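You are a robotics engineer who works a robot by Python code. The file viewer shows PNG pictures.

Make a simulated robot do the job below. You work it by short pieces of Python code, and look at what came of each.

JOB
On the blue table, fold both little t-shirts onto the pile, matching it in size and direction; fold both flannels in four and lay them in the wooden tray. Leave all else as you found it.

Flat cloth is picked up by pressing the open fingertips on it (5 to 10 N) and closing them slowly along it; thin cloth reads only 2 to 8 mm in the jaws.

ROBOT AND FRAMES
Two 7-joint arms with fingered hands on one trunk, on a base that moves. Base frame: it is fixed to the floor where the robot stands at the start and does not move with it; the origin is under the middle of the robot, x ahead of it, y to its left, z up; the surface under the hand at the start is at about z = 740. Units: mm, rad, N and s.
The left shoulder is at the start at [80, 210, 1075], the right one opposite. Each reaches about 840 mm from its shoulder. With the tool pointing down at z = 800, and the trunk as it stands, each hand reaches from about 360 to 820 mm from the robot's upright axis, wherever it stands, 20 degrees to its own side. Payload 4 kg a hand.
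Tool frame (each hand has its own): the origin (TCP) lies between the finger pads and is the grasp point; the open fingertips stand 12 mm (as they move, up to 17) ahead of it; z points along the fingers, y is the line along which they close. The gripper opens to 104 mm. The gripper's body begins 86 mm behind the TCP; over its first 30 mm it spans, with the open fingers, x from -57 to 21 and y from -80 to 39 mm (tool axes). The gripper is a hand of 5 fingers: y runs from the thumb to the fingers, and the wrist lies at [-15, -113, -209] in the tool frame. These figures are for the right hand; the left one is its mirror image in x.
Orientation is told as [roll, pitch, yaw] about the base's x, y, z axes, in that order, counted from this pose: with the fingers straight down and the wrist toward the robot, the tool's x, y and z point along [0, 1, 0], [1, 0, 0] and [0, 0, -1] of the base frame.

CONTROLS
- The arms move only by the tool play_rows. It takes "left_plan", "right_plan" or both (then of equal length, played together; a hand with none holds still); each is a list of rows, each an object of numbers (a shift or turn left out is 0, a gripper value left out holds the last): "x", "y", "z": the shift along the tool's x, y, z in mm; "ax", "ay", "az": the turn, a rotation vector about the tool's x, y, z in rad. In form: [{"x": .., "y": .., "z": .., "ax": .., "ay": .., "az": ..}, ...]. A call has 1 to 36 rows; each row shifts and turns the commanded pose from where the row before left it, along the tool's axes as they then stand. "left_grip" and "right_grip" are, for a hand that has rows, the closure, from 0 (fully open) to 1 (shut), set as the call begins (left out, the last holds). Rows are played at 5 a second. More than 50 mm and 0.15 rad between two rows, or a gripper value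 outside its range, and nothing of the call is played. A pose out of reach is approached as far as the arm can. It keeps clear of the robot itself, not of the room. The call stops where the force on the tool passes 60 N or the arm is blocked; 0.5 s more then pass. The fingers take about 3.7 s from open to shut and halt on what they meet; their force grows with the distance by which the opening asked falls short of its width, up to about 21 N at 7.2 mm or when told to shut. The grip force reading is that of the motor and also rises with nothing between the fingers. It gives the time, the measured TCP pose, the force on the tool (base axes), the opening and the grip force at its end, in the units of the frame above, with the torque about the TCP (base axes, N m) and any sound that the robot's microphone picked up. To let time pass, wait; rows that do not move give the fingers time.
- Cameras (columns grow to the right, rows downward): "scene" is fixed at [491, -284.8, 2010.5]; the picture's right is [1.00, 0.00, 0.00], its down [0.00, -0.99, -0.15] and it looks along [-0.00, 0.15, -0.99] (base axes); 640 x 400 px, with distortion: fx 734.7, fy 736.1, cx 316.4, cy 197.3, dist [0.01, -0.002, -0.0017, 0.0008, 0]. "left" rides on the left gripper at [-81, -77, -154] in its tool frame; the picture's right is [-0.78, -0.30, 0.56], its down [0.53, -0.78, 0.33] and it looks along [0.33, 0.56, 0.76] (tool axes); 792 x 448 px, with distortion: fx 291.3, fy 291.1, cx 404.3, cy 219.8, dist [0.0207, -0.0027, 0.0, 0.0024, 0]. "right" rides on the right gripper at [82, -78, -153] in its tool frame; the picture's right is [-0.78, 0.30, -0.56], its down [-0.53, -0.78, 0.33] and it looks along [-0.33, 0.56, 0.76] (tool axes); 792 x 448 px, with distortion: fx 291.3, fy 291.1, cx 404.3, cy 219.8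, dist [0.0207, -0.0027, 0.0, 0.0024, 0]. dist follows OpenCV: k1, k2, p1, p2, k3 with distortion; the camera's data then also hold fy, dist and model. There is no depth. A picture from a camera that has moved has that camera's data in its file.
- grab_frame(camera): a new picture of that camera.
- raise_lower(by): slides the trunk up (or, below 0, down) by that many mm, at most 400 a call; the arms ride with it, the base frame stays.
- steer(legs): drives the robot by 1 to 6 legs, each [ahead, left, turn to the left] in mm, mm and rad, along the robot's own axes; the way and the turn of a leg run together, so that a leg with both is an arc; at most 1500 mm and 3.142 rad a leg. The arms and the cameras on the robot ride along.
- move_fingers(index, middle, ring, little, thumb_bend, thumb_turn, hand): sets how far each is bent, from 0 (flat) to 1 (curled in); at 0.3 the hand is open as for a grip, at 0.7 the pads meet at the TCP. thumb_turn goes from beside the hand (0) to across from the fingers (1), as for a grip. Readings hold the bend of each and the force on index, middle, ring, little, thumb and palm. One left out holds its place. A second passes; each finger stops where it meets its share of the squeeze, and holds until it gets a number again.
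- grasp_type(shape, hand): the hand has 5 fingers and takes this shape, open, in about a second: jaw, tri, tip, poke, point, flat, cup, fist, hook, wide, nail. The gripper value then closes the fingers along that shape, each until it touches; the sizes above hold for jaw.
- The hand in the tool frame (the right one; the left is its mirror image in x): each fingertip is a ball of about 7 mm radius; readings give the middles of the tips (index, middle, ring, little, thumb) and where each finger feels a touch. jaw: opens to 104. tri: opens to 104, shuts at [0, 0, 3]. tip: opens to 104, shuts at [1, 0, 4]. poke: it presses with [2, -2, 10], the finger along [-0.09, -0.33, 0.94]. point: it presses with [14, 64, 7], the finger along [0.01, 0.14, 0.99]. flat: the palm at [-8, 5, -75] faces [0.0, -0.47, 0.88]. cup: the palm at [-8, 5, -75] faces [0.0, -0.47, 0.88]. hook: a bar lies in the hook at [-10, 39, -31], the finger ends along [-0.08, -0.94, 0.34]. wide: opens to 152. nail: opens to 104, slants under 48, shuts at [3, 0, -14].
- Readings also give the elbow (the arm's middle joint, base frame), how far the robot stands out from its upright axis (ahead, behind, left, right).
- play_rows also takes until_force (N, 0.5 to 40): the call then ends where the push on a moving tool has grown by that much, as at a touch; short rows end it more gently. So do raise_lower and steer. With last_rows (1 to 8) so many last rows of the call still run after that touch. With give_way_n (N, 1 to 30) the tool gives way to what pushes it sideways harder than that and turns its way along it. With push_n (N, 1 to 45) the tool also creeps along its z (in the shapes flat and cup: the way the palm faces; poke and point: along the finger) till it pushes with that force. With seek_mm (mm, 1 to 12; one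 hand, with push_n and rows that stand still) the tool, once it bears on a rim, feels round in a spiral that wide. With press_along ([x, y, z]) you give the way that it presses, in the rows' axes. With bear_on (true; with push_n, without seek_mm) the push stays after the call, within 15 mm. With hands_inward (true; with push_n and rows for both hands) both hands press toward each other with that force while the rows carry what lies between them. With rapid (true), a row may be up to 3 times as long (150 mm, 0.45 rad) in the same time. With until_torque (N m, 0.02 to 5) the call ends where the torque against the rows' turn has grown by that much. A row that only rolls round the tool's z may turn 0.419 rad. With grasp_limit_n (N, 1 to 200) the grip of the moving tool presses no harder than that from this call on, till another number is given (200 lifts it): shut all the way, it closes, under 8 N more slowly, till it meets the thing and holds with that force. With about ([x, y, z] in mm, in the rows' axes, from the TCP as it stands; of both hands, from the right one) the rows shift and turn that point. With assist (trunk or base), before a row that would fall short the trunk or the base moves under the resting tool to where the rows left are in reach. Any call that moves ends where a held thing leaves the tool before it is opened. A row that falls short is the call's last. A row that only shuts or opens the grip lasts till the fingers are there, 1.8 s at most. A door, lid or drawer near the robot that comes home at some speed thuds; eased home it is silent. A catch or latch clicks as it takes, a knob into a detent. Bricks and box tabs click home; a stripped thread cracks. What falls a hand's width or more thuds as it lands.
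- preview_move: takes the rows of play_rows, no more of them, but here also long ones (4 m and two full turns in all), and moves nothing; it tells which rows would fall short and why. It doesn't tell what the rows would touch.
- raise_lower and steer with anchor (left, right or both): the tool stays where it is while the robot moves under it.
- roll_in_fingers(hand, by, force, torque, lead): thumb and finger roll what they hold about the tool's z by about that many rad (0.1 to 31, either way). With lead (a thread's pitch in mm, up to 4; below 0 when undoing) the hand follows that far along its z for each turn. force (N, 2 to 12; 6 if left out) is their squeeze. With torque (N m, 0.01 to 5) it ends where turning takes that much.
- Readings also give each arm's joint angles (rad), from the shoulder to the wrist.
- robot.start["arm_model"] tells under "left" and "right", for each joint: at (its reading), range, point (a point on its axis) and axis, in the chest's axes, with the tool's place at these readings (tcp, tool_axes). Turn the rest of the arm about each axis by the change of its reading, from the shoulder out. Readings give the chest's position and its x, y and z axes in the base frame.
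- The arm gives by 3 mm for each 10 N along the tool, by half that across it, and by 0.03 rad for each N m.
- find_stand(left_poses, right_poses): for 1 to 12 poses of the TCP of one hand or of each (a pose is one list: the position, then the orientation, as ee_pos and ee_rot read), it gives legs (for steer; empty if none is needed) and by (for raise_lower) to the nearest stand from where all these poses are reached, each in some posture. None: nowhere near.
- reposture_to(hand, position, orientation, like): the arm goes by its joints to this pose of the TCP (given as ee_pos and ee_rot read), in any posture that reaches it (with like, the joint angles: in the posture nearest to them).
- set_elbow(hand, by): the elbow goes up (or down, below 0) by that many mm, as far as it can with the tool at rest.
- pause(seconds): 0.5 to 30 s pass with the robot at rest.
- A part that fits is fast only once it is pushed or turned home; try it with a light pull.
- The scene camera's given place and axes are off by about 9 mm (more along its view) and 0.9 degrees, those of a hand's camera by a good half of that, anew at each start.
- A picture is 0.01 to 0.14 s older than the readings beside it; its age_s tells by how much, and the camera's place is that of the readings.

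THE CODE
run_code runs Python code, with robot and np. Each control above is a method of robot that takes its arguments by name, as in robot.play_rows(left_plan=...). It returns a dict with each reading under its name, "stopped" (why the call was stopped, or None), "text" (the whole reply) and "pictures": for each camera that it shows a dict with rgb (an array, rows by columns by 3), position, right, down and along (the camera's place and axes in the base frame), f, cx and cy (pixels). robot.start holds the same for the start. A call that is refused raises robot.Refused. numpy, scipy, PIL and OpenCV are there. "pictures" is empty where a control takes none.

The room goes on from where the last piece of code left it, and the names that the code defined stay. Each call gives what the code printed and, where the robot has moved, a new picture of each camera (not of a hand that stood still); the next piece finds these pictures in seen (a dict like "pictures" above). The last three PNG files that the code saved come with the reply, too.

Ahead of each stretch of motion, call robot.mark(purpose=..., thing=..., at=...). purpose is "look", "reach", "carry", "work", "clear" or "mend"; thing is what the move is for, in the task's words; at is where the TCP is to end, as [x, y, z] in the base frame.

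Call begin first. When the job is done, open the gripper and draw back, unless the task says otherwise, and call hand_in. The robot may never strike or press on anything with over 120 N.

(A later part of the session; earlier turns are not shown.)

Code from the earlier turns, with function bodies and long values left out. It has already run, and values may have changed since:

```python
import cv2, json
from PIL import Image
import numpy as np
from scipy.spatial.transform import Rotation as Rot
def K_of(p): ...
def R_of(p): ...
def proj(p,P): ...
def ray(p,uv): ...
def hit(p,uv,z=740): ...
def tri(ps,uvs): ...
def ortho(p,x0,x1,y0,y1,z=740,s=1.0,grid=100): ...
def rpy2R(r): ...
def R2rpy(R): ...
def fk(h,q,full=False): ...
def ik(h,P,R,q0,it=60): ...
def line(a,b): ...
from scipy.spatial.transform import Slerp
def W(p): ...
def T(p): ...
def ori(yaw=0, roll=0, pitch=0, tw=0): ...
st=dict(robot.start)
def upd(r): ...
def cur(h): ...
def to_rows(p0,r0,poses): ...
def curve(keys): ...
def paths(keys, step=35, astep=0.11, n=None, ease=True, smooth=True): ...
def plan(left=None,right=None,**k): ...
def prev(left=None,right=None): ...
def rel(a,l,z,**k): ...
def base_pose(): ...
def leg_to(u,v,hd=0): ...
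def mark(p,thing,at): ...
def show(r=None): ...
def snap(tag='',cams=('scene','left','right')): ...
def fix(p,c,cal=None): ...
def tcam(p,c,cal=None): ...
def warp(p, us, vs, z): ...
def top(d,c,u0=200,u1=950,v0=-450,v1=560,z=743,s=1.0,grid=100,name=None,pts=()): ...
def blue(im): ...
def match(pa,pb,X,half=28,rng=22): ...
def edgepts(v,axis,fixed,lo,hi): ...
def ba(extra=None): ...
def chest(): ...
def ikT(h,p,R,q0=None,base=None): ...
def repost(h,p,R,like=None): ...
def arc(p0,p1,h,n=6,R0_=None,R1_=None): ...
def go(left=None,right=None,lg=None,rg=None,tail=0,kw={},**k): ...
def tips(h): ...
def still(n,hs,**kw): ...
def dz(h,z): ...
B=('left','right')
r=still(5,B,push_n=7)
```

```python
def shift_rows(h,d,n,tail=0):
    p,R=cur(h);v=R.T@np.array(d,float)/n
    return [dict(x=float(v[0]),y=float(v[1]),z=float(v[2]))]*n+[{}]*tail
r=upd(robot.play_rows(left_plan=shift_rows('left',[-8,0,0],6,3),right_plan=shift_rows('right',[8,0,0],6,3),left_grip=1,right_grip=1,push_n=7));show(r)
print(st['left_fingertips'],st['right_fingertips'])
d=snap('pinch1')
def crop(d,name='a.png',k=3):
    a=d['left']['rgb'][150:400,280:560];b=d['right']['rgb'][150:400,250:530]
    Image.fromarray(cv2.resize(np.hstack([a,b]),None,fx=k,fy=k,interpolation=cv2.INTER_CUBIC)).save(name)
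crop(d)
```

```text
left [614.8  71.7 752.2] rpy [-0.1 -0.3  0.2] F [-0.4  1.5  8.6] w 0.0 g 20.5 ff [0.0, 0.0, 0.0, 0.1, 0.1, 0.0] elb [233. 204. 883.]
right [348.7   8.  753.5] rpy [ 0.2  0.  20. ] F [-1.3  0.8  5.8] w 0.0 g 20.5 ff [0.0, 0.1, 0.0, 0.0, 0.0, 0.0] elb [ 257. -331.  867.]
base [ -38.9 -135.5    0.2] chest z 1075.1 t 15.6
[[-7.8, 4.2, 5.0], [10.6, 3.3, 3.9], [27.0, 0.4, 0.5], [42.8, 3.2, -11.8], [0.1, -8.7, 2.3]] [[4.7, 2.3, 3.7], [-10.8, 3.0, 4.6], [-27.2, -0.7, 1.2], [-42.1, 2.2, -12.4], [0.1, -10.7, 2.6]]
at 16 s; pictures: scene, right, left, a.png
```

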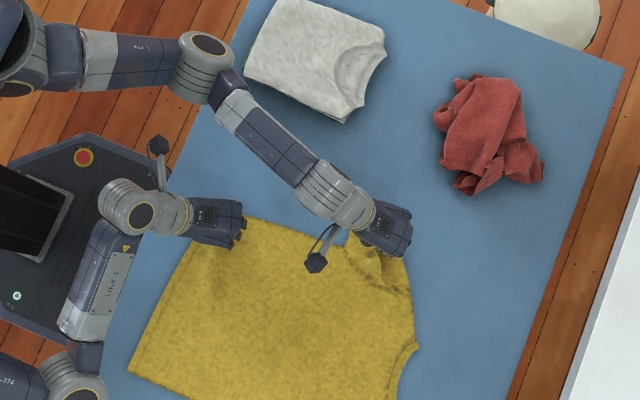

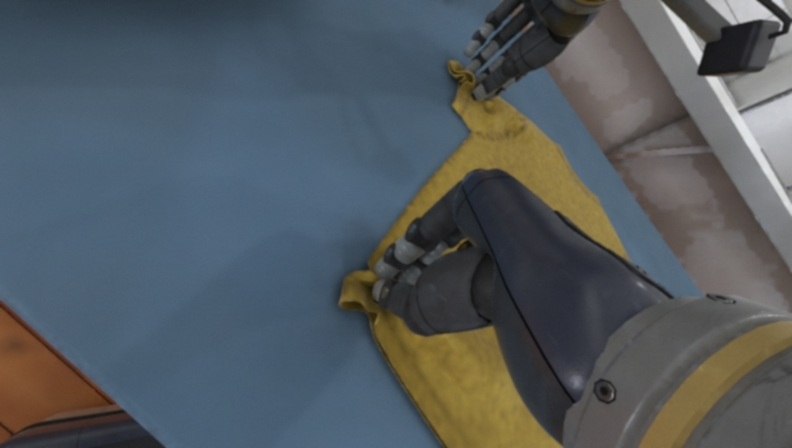

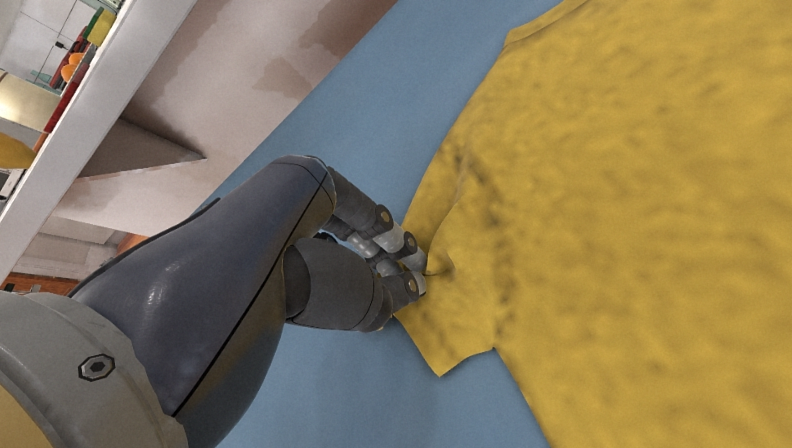

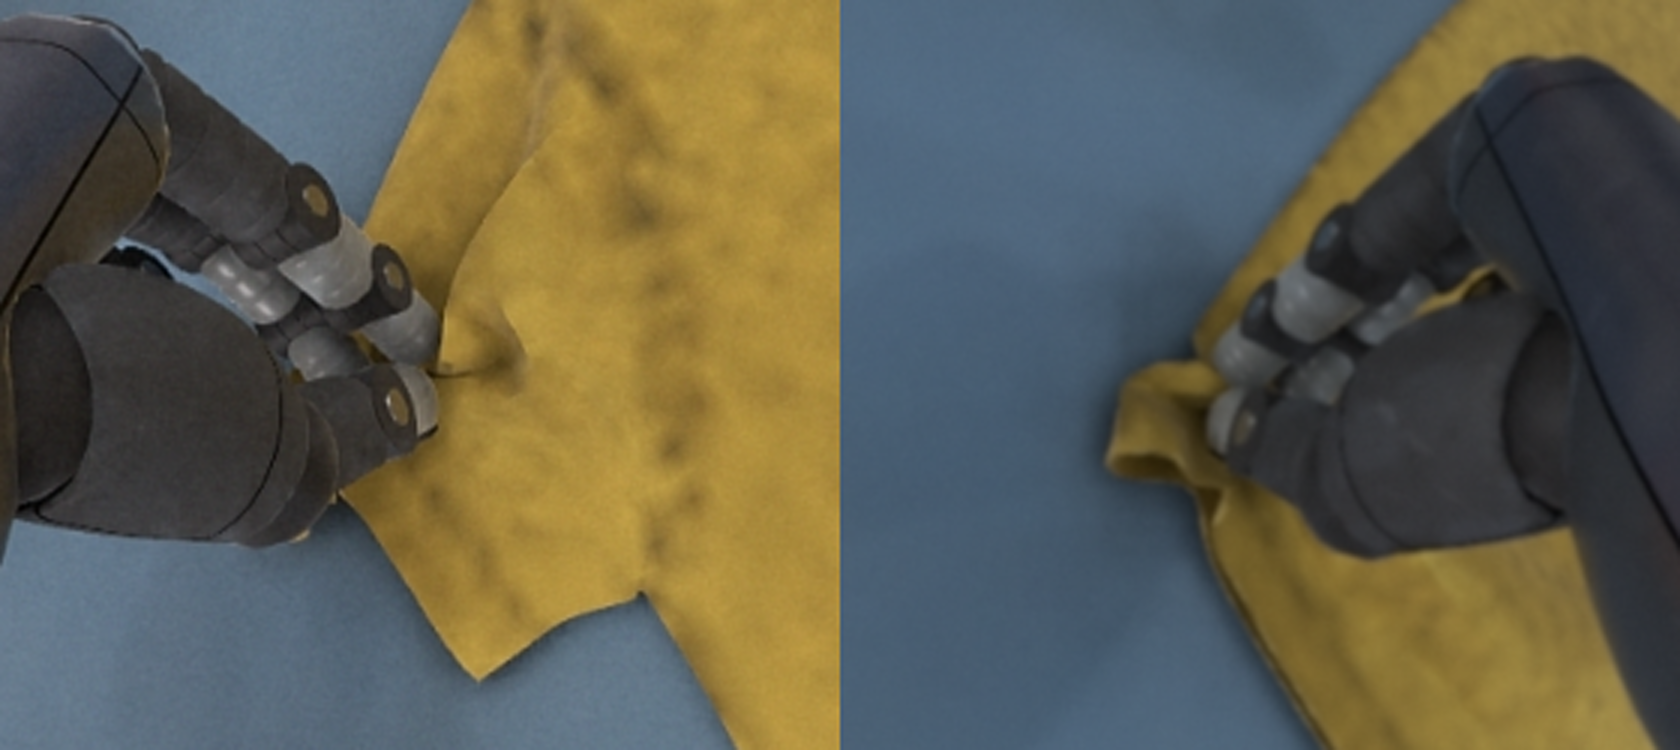

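```python
a=top(d,'scene',u0=220,u1=820,v0=-420,v1=200,s=1.2,grid=50)
mark('work','yellow t-shirt',[615,-160,765])
pl,Rl=cur('left');pr,Rr_=cur('right')
AL=arc(pl,[618,-158,762],85,8,Rl,Rl);AR=arc(pr,[346,-98,762],45,8,Rr_,Rr_)
r=go(left=AL[:3],right=AR[:3],step=22);show(r)
d=snap('lift1');b=top(d,'scene',u0=220,u1=820,v0=-420,v1=200,s=1.2,grid=50)
Image.fromarray(np.hstack([a,b])).save('a.png')
```

```text
left [6.155e+02 7.000e-01 8.287e+02] rpy [-0.2 -0.1  0.3] F [0.3 1.  0.4] w 0.0 g 9.1 ff [0.0, 0.0, 0.0, 0.1, 0.0, 0.0] elb [276. 179. 920.]
right [348.1 -24.6 794.9] rpy [ 0.1  0.1 20. ] F [-1.3 -0.7  2.2] w 0.0 g 20.9 ff [0.0, 0.0, 0.1, 0.0, 0.0, 0.0] elb [ 261. -347.  872.]
base [ -38.9 -135.5    0. ] chest z 1075.9 t 18.2
at 18 s; pictures: scene, right, left, a.png
```

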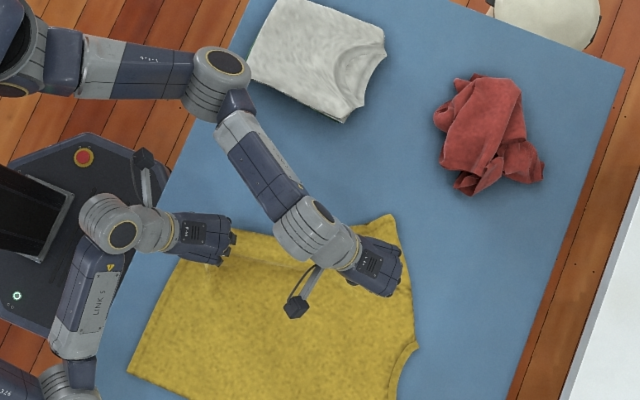

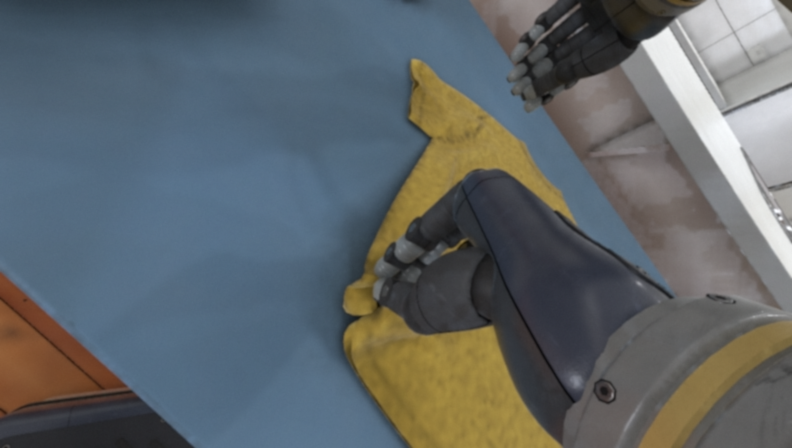

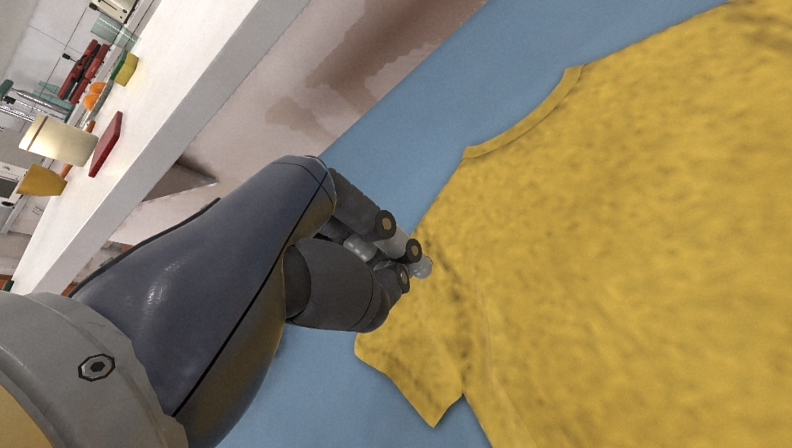

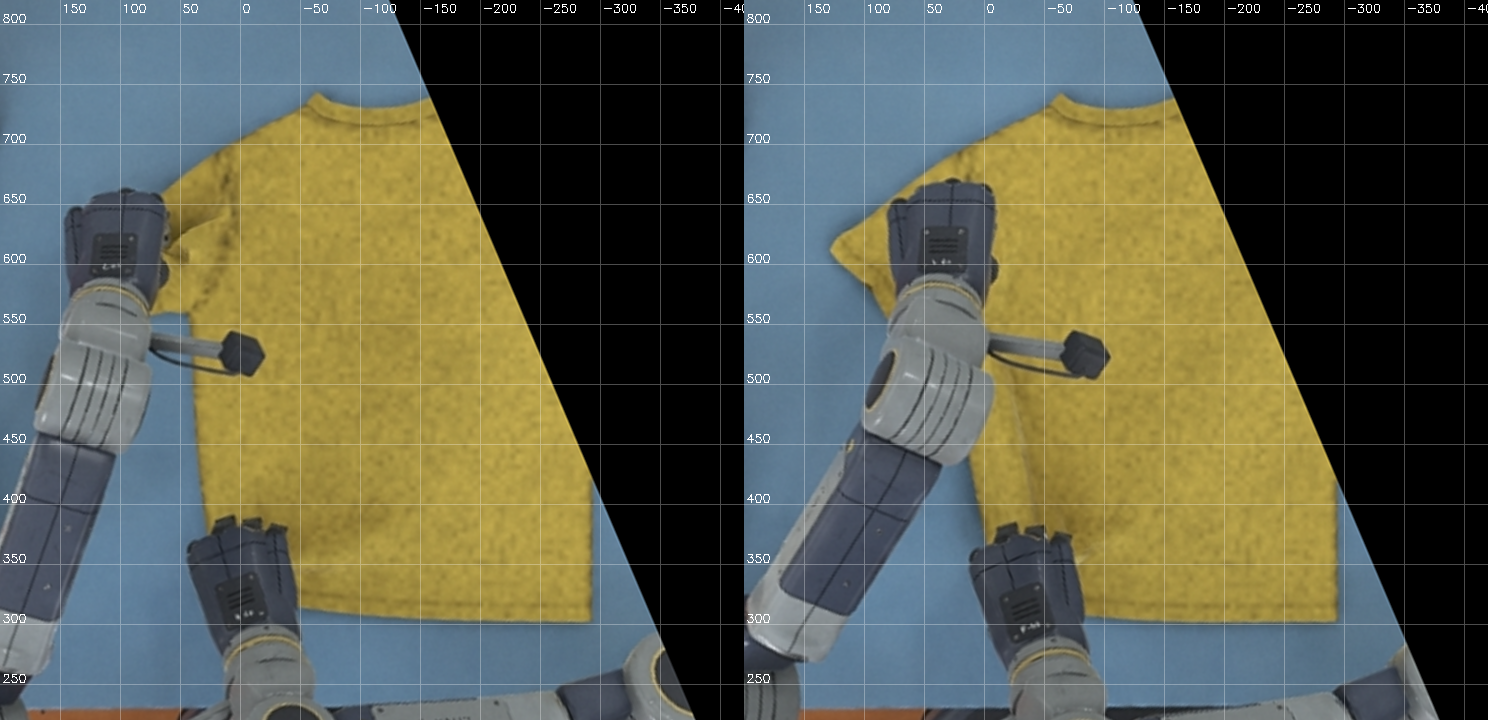

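```python
np.set_printoptions(suppress=True,linewidth=160)
print(r['text'])
a=top(d,'left',u0=450,u1=800,v0=-200,v1=200,s=2,grid=50);b=top(d,'right',u0=450,u1=800,v0=-200,v1=200,s=2,grid=50)
Image.fromarray(np.hstack([a,b])).save('a.png');crop(d,'b.png')
```

```text
t: 18.2
left_ee_pos: [570.5, -230.9, 828.7]
left_ee_rot: [-0.004, -0.002, -0.38]
left_ft_force: [0.6, 0.8, 0.4]
left_wrist_torque: [-0.25, 0.22, 0.04]
left_gripper_width: 0.0
left_grip_force: 9.1
left_shape: jaw
left_bend: [0.72, 0.71, 0.71, 0.71, 0.74, 1.0]
left_finger forces: [0.0, 0.0, 0.0, 0.1, 0.0, 0.0]
left_fingertips: [[-9.8, -3.1, 2.1], [13.6, 2.1, 3.9], [26.3, 4.1, 1.5], [42.8, 5.9, -11.9], [1.3, 5.0, -3.2]]
left_joint angles: [0.353, 1.066, -0.913, 1.25, 0.489, -1.381, 0.555]
left_elbow: [323.0, 62.0, 920.0]
right_ee_pos: [313.3, -153.8, 794.9]
right_ee_rot: [0.002, 0.002, -0.037]
right_ft_force: [-1.5, -0.2, 2.2]
right_wrist_torque: [-0.06, -0.1, 0.24]
right_gripper_width: 0.0
right_grip_force: 20.9
right_shape: jaw
right_bend: [0.7, 0.71, 0.72, 0.72, 0.7, 1.0]
right_finger forces: [0.0, 0.0, 0.1, 0.0, 0.0, 0.0]
right_fingertips: [[4.5, 4.6, 4.4], [-10.8, 3.0, 4.6], [-27.2, -0.7, 1.2], [-42.1, 2.2, -12.4], [-0.1, -8.9, 3.0]]
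right_joint angles: [-0.073, 0.846, -1.21, 1.794, 0.265, -1.709, 1.056]
right_elbow: [111.0, -420.0, 872.0]
left joints allow a turn about the tool's z of: [1.571, -1.571]
right joints allow a turn about the tool's z of: [0.524, -2.443]
trunk travel left (down, up): [-450.0, 390.0]
robot x, y, heading: [-87.0, -110.9, -0.385]
stands out: [700.0, 270.0, 390.0, 280.0]
chest position: [-84.1, -110.5, 1075.9]
chest axes: [[0.9262, -0.377, -0.003], [0.377, 0.9262, -0.0006], [0.003, -0.0005, 1.0]]
at 18 s; pictures: a.png, b.png
```

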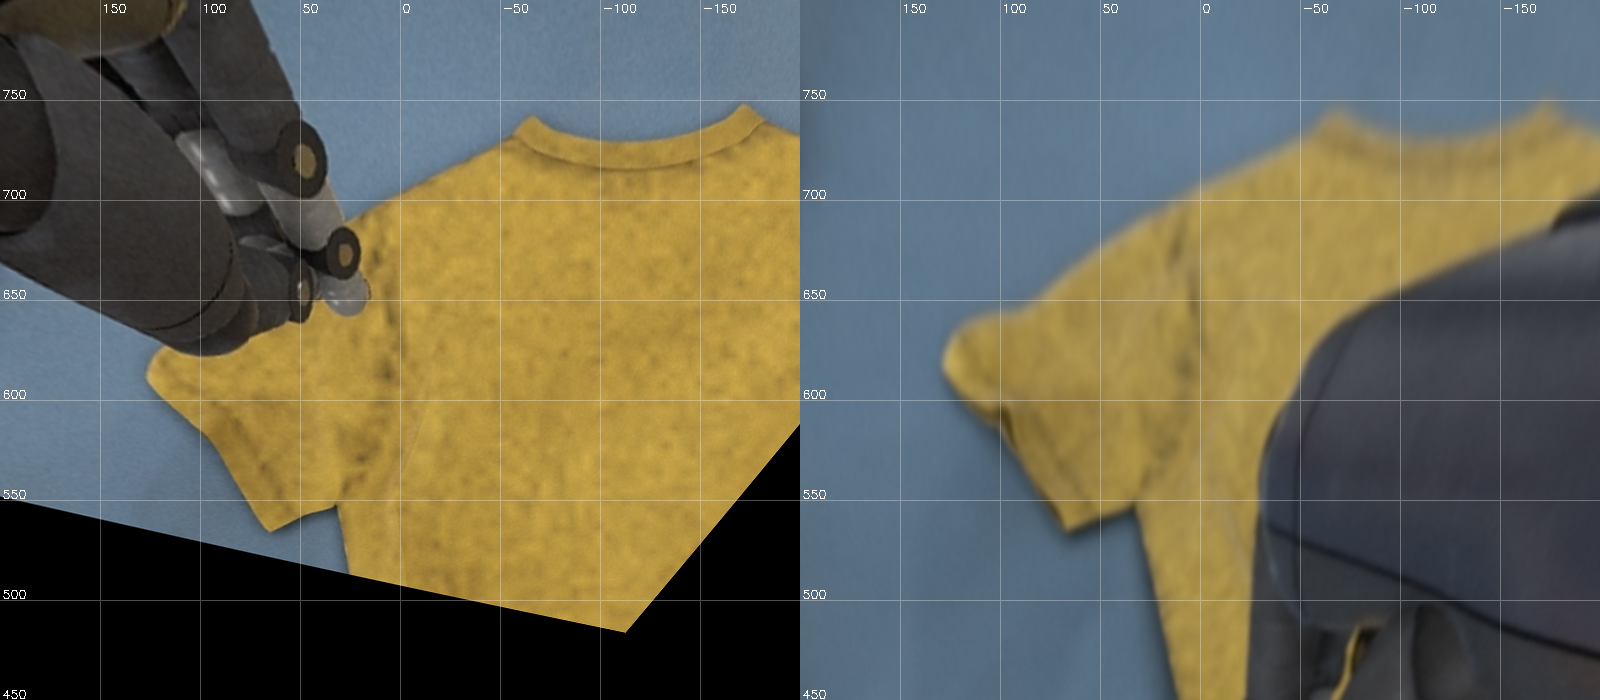

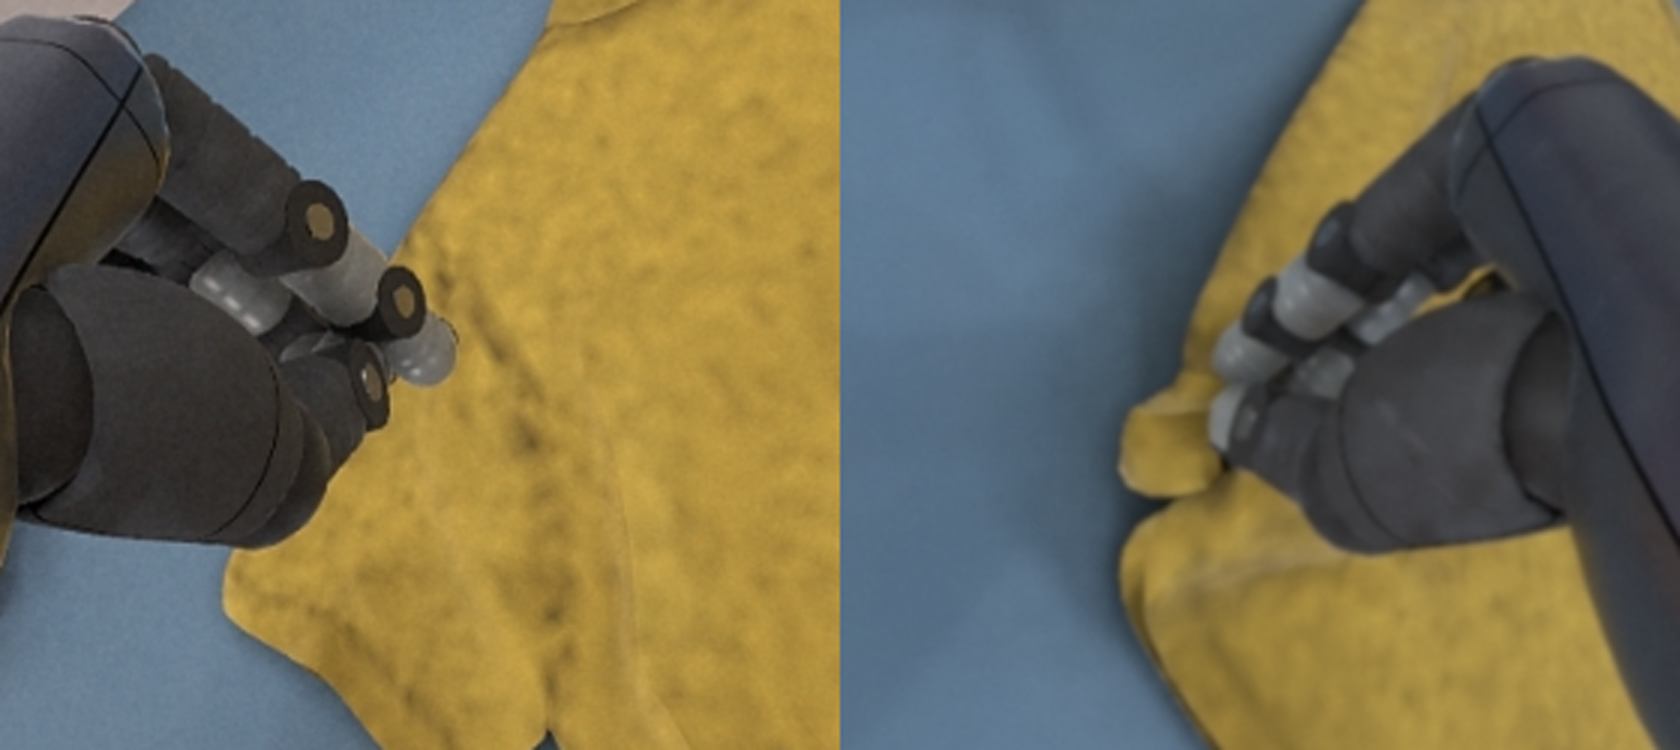

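```python
def clo(w): return 1-w/102
mark('mend','yellow t-shirt',[618,66,752])
r=go(left=[([618,60,800],ori(-40)),([618,66,770],ori(-53))],lg=clo(56),tail=1)
r=go(left=[([618,66,754.5],ori(-53))],n=2);show(r)
r=still(4,['left'],push_n=8);show(r);print(tips('left').round())
r=upd(robot.play_rows(left_plan=shift_rows('left',[15,-20,0],10,3),left_grip=1,push_n=8,grasp_limit_n=10));show(r)
print(st['left_fingertips'])
d=snap('pinch1b');crop(d)
```

```text
left [618.2  66.  754.4] rpy [ -0.1  -0.2 -53.1] F [-0.2 -0.1  0.5] w 58.1 g 0.1 ff [0.1, 0.0, 0.0, 0.0, 0.1, 0.0] elb [264. 202. 921.]
right [348.2 -24.4 794.7] rpy [ 0.1  0.1 20. ] F [-1.3 -0.7  2.2] w 0.0 g 21.2 ff [0.1, 0.1, 0.1, 0.0, 0.1, 0.1] elb [ 261. -347.  872.]
base [ -38.9 -135.5    0.2] chest z 1075.9 t 21.6
left [619.1  65.5 750.7] rpy [  0.   -0.4 -53.2] F [-1.   1.   6.4] w 56.2 g 0.0 ff [0.1, 0.0, 0.0, 0.0, 0.0, 0.0] elb [265. 201. 919.]
right [347.9 -24.6 794.7] rpy [ 0.1  0.1 20. ] F [-0.9 -0.7  2.2] w 0.0 g 21.3 ff [0.1, 0.1, 0.0, 0.1, 0.1, 0.1] elb [ 261. -347.  872.]
base [ -38.9 -135.5    0.2] chest z 1076.0 t 23.0
[[636.  33. 748.]
 [649.  43. 747.]
 [663.  54. 751.]
 [676.  61. 763.]
 [597.  95. 749.]]
left [634.   46.2 752. ] rpy [ -0.   -0.2 -53.1] F [-0.6  0.9  9.1] w 0.0 g 9.9 ff [0.0, 0.0, 0.1, 0.0, 0.0, 0.1] elb [279. 185. 930.]
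right [347.7 -24.6 795. ] rpy [ 0.1  0.1 20. ] F [-0.8 -0.7  2.2] w 0.0 g 20.8 ff [0.0, 0.0, 0.0, 0.0, 0.0, 0.0] elb [ 261. -347.  872.]
base [ -38.9 -135.5    0.2] chest z 1076.0 t 26.3
[[-6.9, 2.1, 4.1], [11.9, 3.0, 4.3], [28.1, -0.4, 0.0], [42.9, 1.4, -11.5], [0.3, -13.8, 4.5]]
at 26 s; pictures: scene, left, a.png
```

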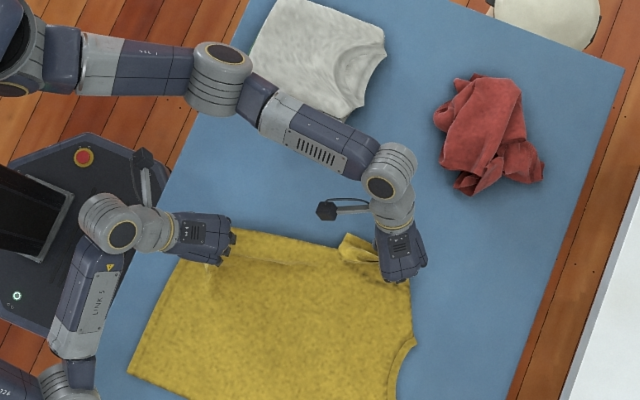

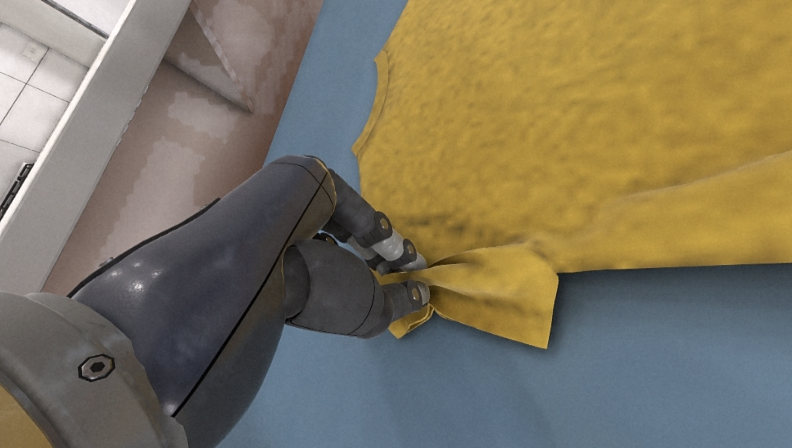

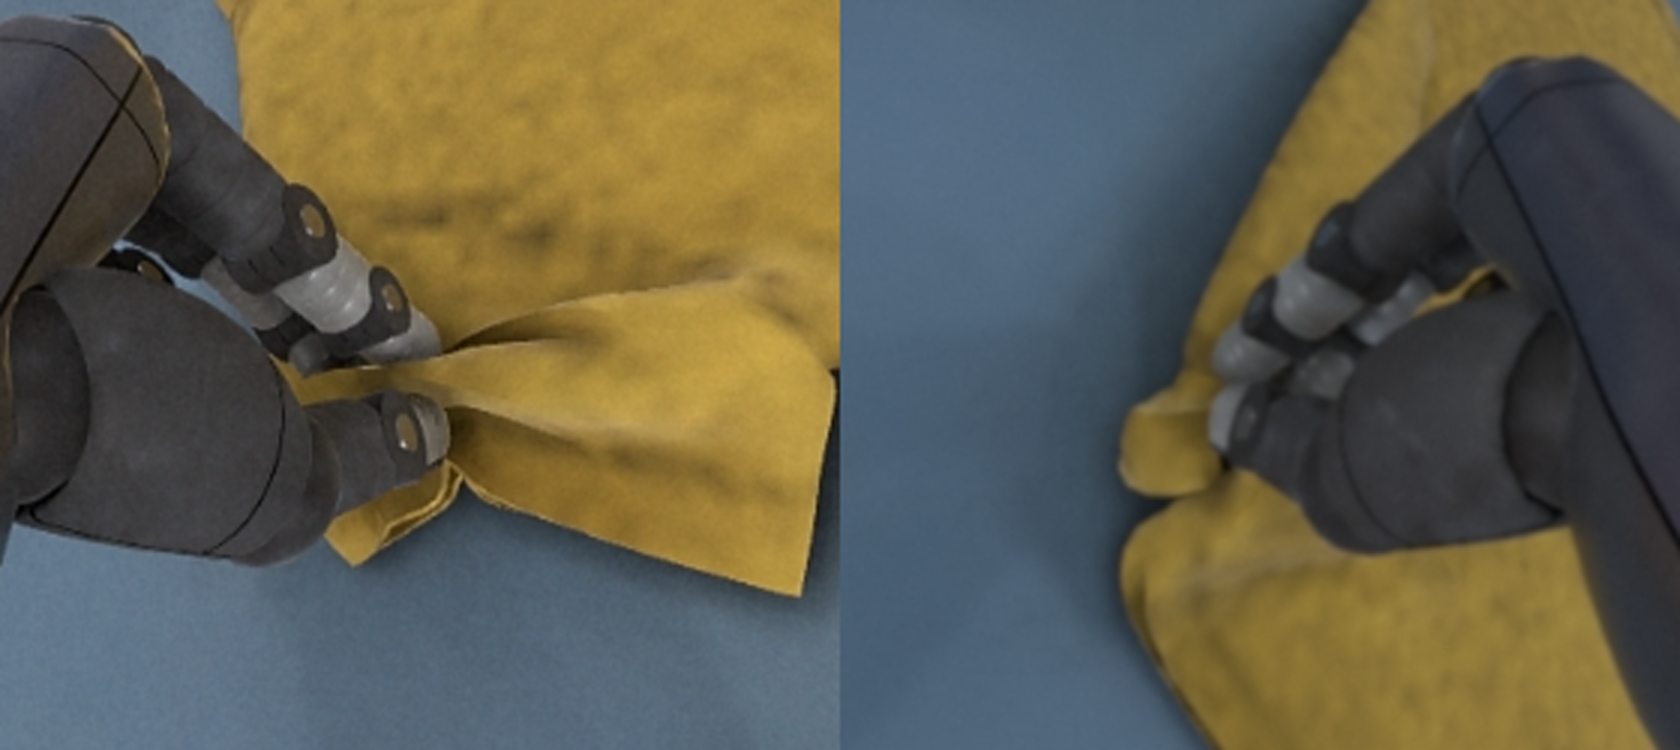

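```python
mark('work','yellow t-shirt',[634,-92,772])
Rl=ori(-53);Rr_=ori(20)
r=go(left=[([634,35,790],Rl),([634,-5,818],Rl),([634,-55,808],Rl),([634,-88,778],Rl)],right=[([348,-27,796],Rr_),([347,-35,797],Rr_),([346,-52,790],Rr_),([345,-68,774],Rr_)],step=20);show(r)
print(st['left_fingertips'])
d=snap('fold1');a=top(d,'scene',u0=220,u1=820,v0=-350,v1=150,s=1.2,grid=50);b=top(d,'left',u0=220,u1=820,v0=-350,v1=150,s=1.2,grid=50);c=top(d,'right',u0=220,u1=820,v0=-350,v1=150,s=1.2,grid=50)
Image.fromarray(np.hstack([a,b,c])).save('a.png')
```

```text
left [634.2 -88.7 773.9] rpy [  0.    0.2 -52.6] F [0.4 0.5 1. ] w 0.0 g 10.2 ff [0.0, 0.1, 0.0, 0.0, 0.1, 0.0] elb [303. 131. 940.]
right [345.3 -68.5 774.3] rpy [ 0.1  0.1 20. ] F [ 0.4 -0.6  1.6] w 0.0 g 20.6 ff [0.0, 0.0, 0.0, 0.0, 0.0, 0.1] elb [ 235. -391.  852.]
base [ -38.9 -135.5    0. ] chest z 1075.6 t 29.7
[[-6.9, 2.1, 4.1], [11.9, 3.0, 4.3], [28.1, -0.4, 0.0], [42.9, 1.4, -11.5], [0.3, -13.8, 4.5]]
at 30 s; pictures: scene, right, left, a.png
```

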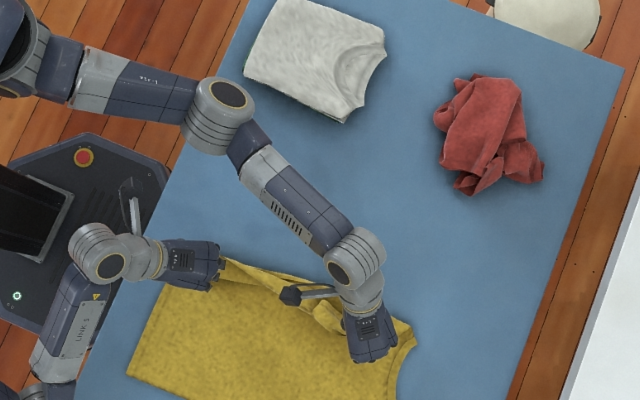

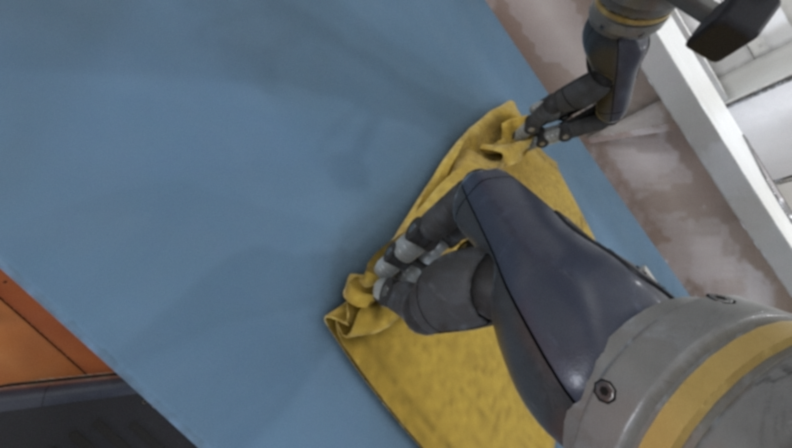

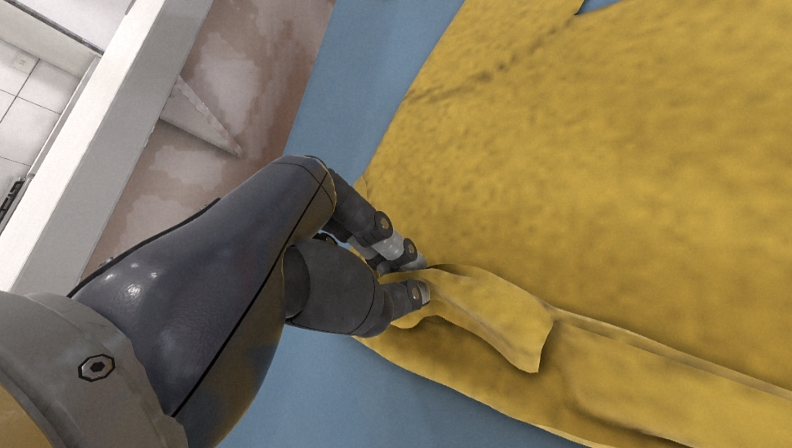

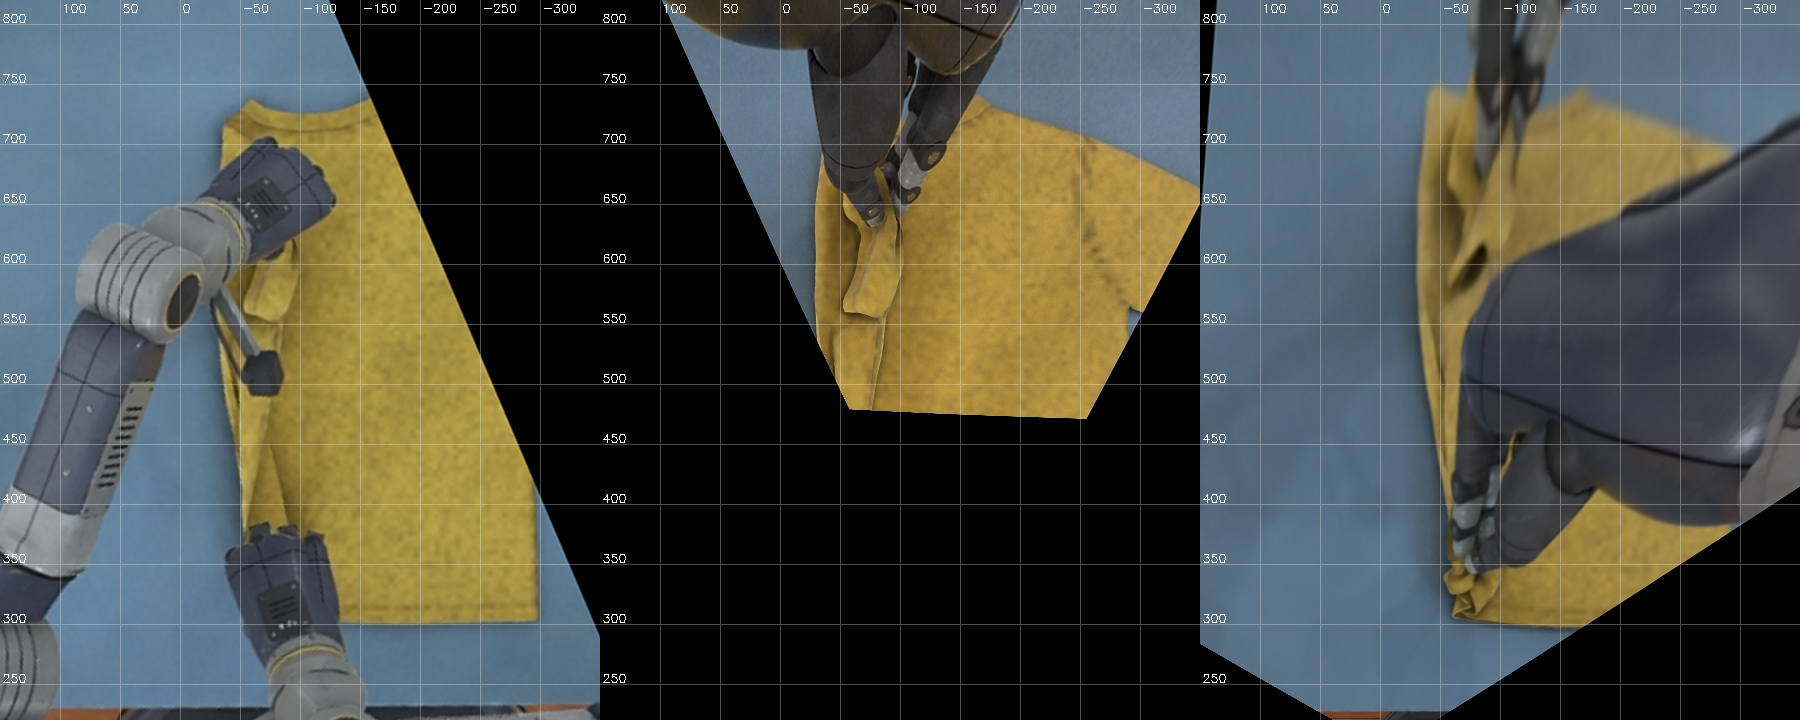

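```python
r=go(left=[([636,-97,761],Rl)],right=[([341,-62,759],Rr_)],n=3)
mark('clear','yellow t-shirt',[636,-115,830])
r=upd(robot.play_rows(left_plan=shift_rows('left',[6,-9,0],4),right_plan=shift_rows('right',[-6,0,0],4),left_grip=clo(40),right_grip=clo(40)))
r=go(left=[([640,-112,790],Rl),([600,-130,850],ori(-45))],right=[([335,-66,785],Rr_),([360,-190,850],ori(20))]);show(r)
d=snap('rel1')
def views(d,name='a.png',cams=('scene','left','right'),**k):
    kk=dict(u0=220,u1=820,v0=-350,v1=150,s=1.2,grid=50);kk.update(k)
    Image.fromarray(np.hstack([top(d,c,**kk) for c in cams])).save(name)
views(d)
```

```text
left [ 598.9 -130.8  849.4] rpy [  0.2  -0.1 -44.9] F [ 0.2 -0.5  0.9] w 40.0 g 0.0 ff [0.0, 0.0, 0.0, 0.0, 0.1, 0.0] elb [307. 137. 952.]
right [ 360.1 -190.   850.3] rpy [ 0.4  0.2 20.1] F [0.4 0.1 2.1] w 41.1 g 0.0 ff [0.0, 0.0, 0.0, 0.0, 0.0, 0.0] elb [ 214. -465.  861.]
base [ -38.9 -135.5    0.2] chest z 1075.2 t 34.8
at 35 s; pictures: scene, right, left, a.png
```

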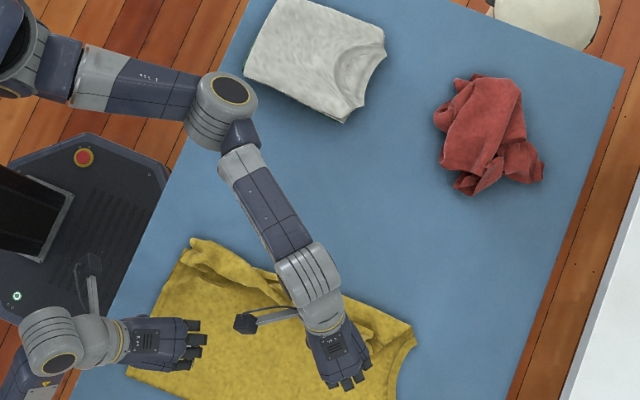

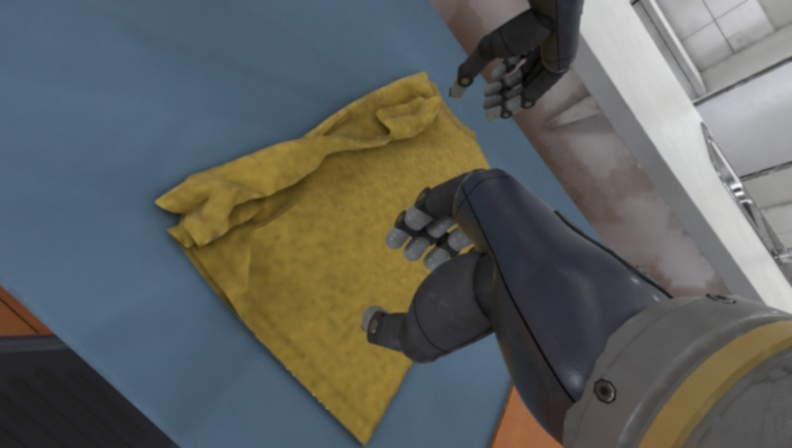

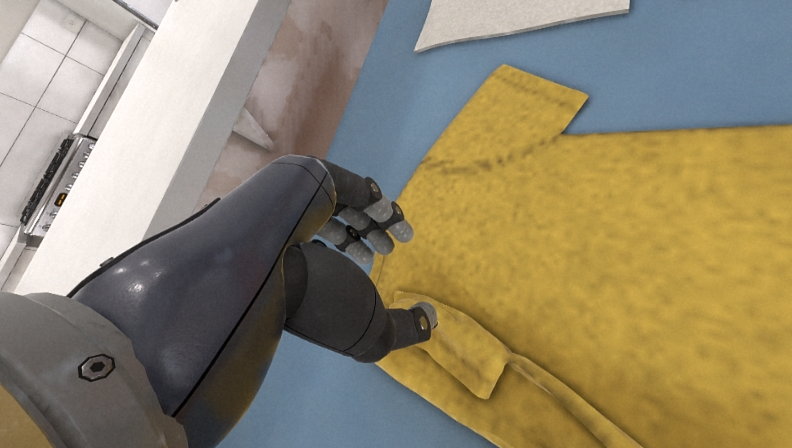

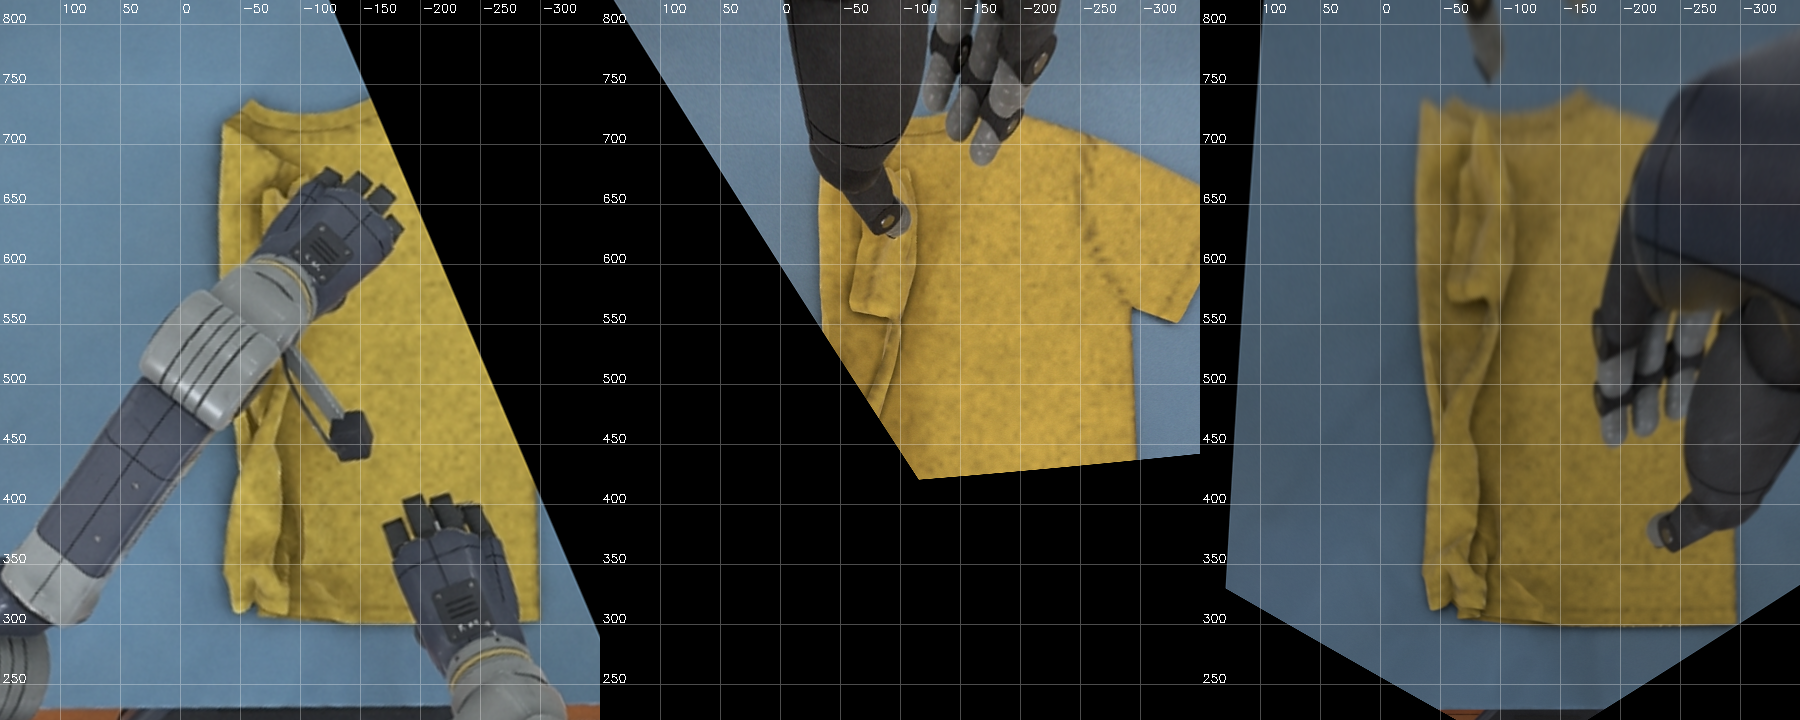

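```python
def zoom(d,c,x0,x1,y0,y1,k,name='a.png'):
    im=cv2.resize(d[c]['rgb'][y0:y1,x0:x1],None,fx=k,fy=k,interpolation=cv2.INTER_CUBIC)
    if name: Image.fromarray(im).save(name)
    return im
def avg(c,n=6):
    ps=[robot.grab_frame(camera=c)['pictures'][c] for i in range(n)];p=dict(ps[0]);p['rgb']=np.mean([q['rgb'] for q in ps],0).round().astype(np.uint8);return p
def sharp(im,s=3,a=1.2,g=1.0):
    f=im.astype(np.float32);f=f+a*(f-cv2.GaussianBlur(f,(0,0),s));return np.clip(f*g,0,255).astype(np.uint8)
d['right']=avg('right')
Image.fromarray(sharp(zoom(d,'right',130,470,50,340,4,None),6,1.2,1.4)).save('a.png')
print(robot.grab_frame(camera='scene')['text'])
```

```text
taken
at 35 s; pictures: a.png
```

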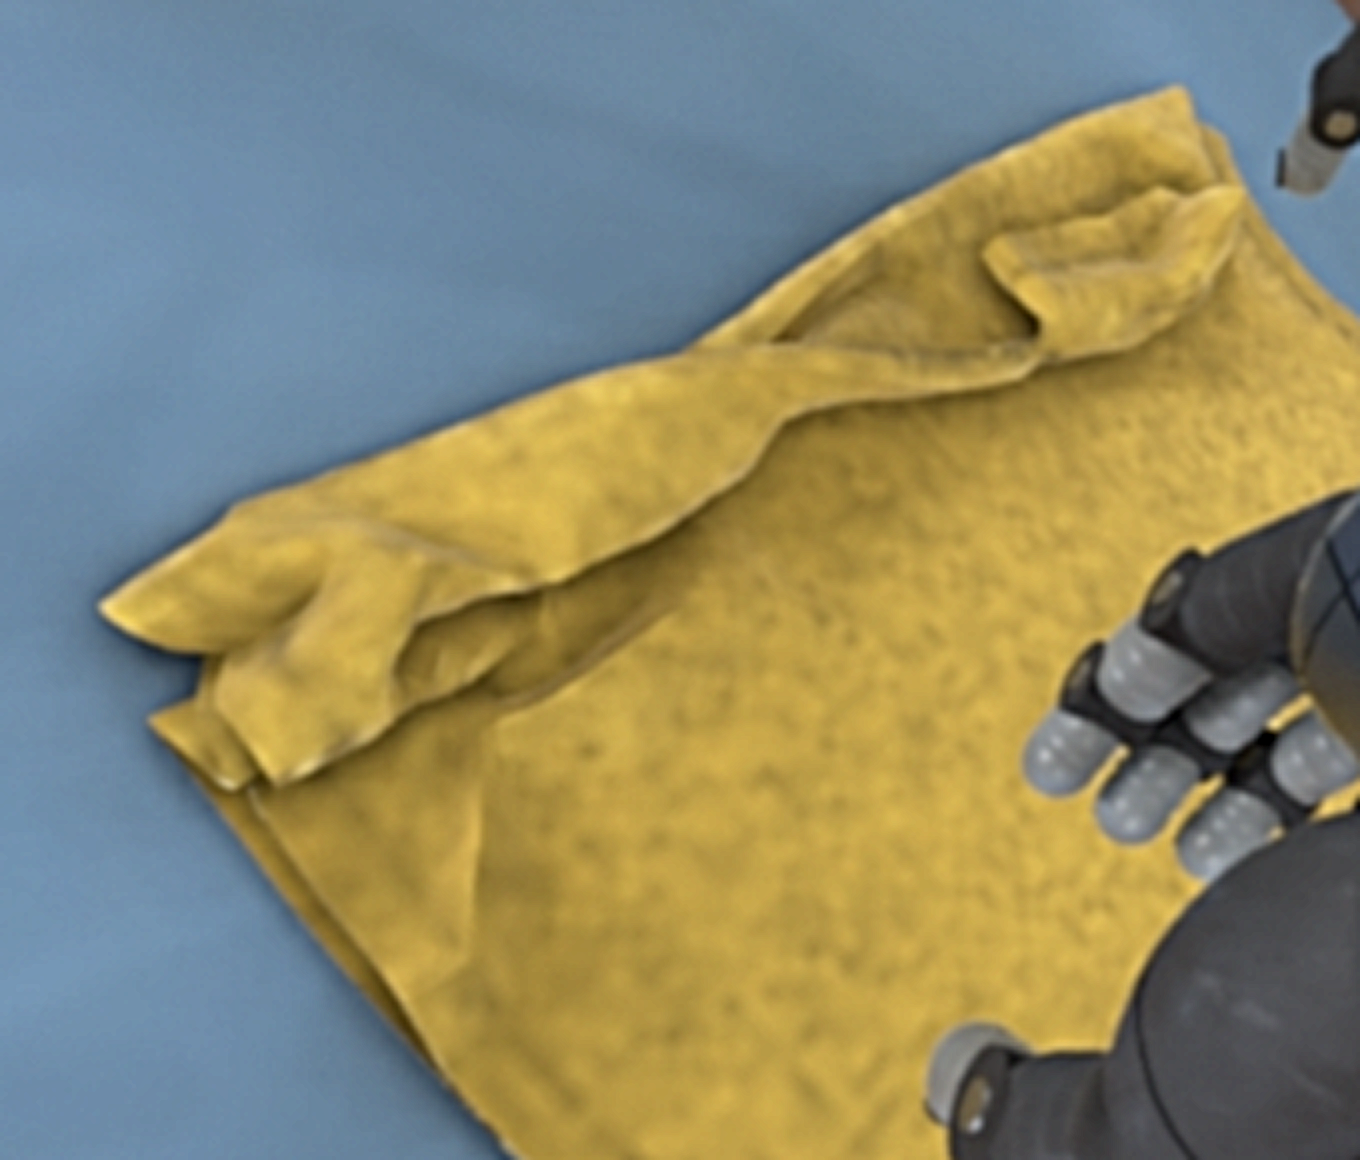

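```python
S_=tcam(d['scene'],'scene');R_=tcam(d['right'],'right')
def px(z,x0,y0,k): return (np.array(z,float)+.5)/k-.5+[x0,y0]
Image.fromarray(sharp(zoom(d,'scene',160,280,220,310,8,None),8,1)).save('b.png')
mark('mend','yellow t-shirt',[345,-48,800])
r=upd(robot.grasp_type(shape='tip',hand='left'));print(st['left_fingertips'],st['left_gripper_width'],st['left_bend'])
Lk=[([480,-80,840],ori(-25)),([348,-46,800],ori(0,-15))];Rk=[([450,-280,850],ori(30)),([590,-320,830],ori(55))]
print(prev(Lk,Rk))
```

```text
[[0.5, 58.1, 2.9], [8.8, -2.8, -42.0], [24.9, -8.4, -50.5], [36.3, -9.3, -57.3], [0.2, -58.4, 1.9]] 102.9 [0.3, 0.9, 0.92, 0.93, 0.3, 0.98]
every row is in reach
left fingertips at the last pose, as now bent (base frame): [[359.0, -195.0, 799.0], [311.0, -154.0, 839.0], [313.0, -136.0, 843.0], [316.0, -124.0, 847.0], [251.0, -151.0, 799.0]]
right fingertips at the last pose, as now bent (base frame): [[446.0, -498.0, 826.0], [455.0, -513.0, 826.0], [465.0, -525.0, 830.0], [475.0, -538.0, 842.0], [403.0, -533.0, 827.0]]
at 36 s; pictures: scene, left, b.png
```

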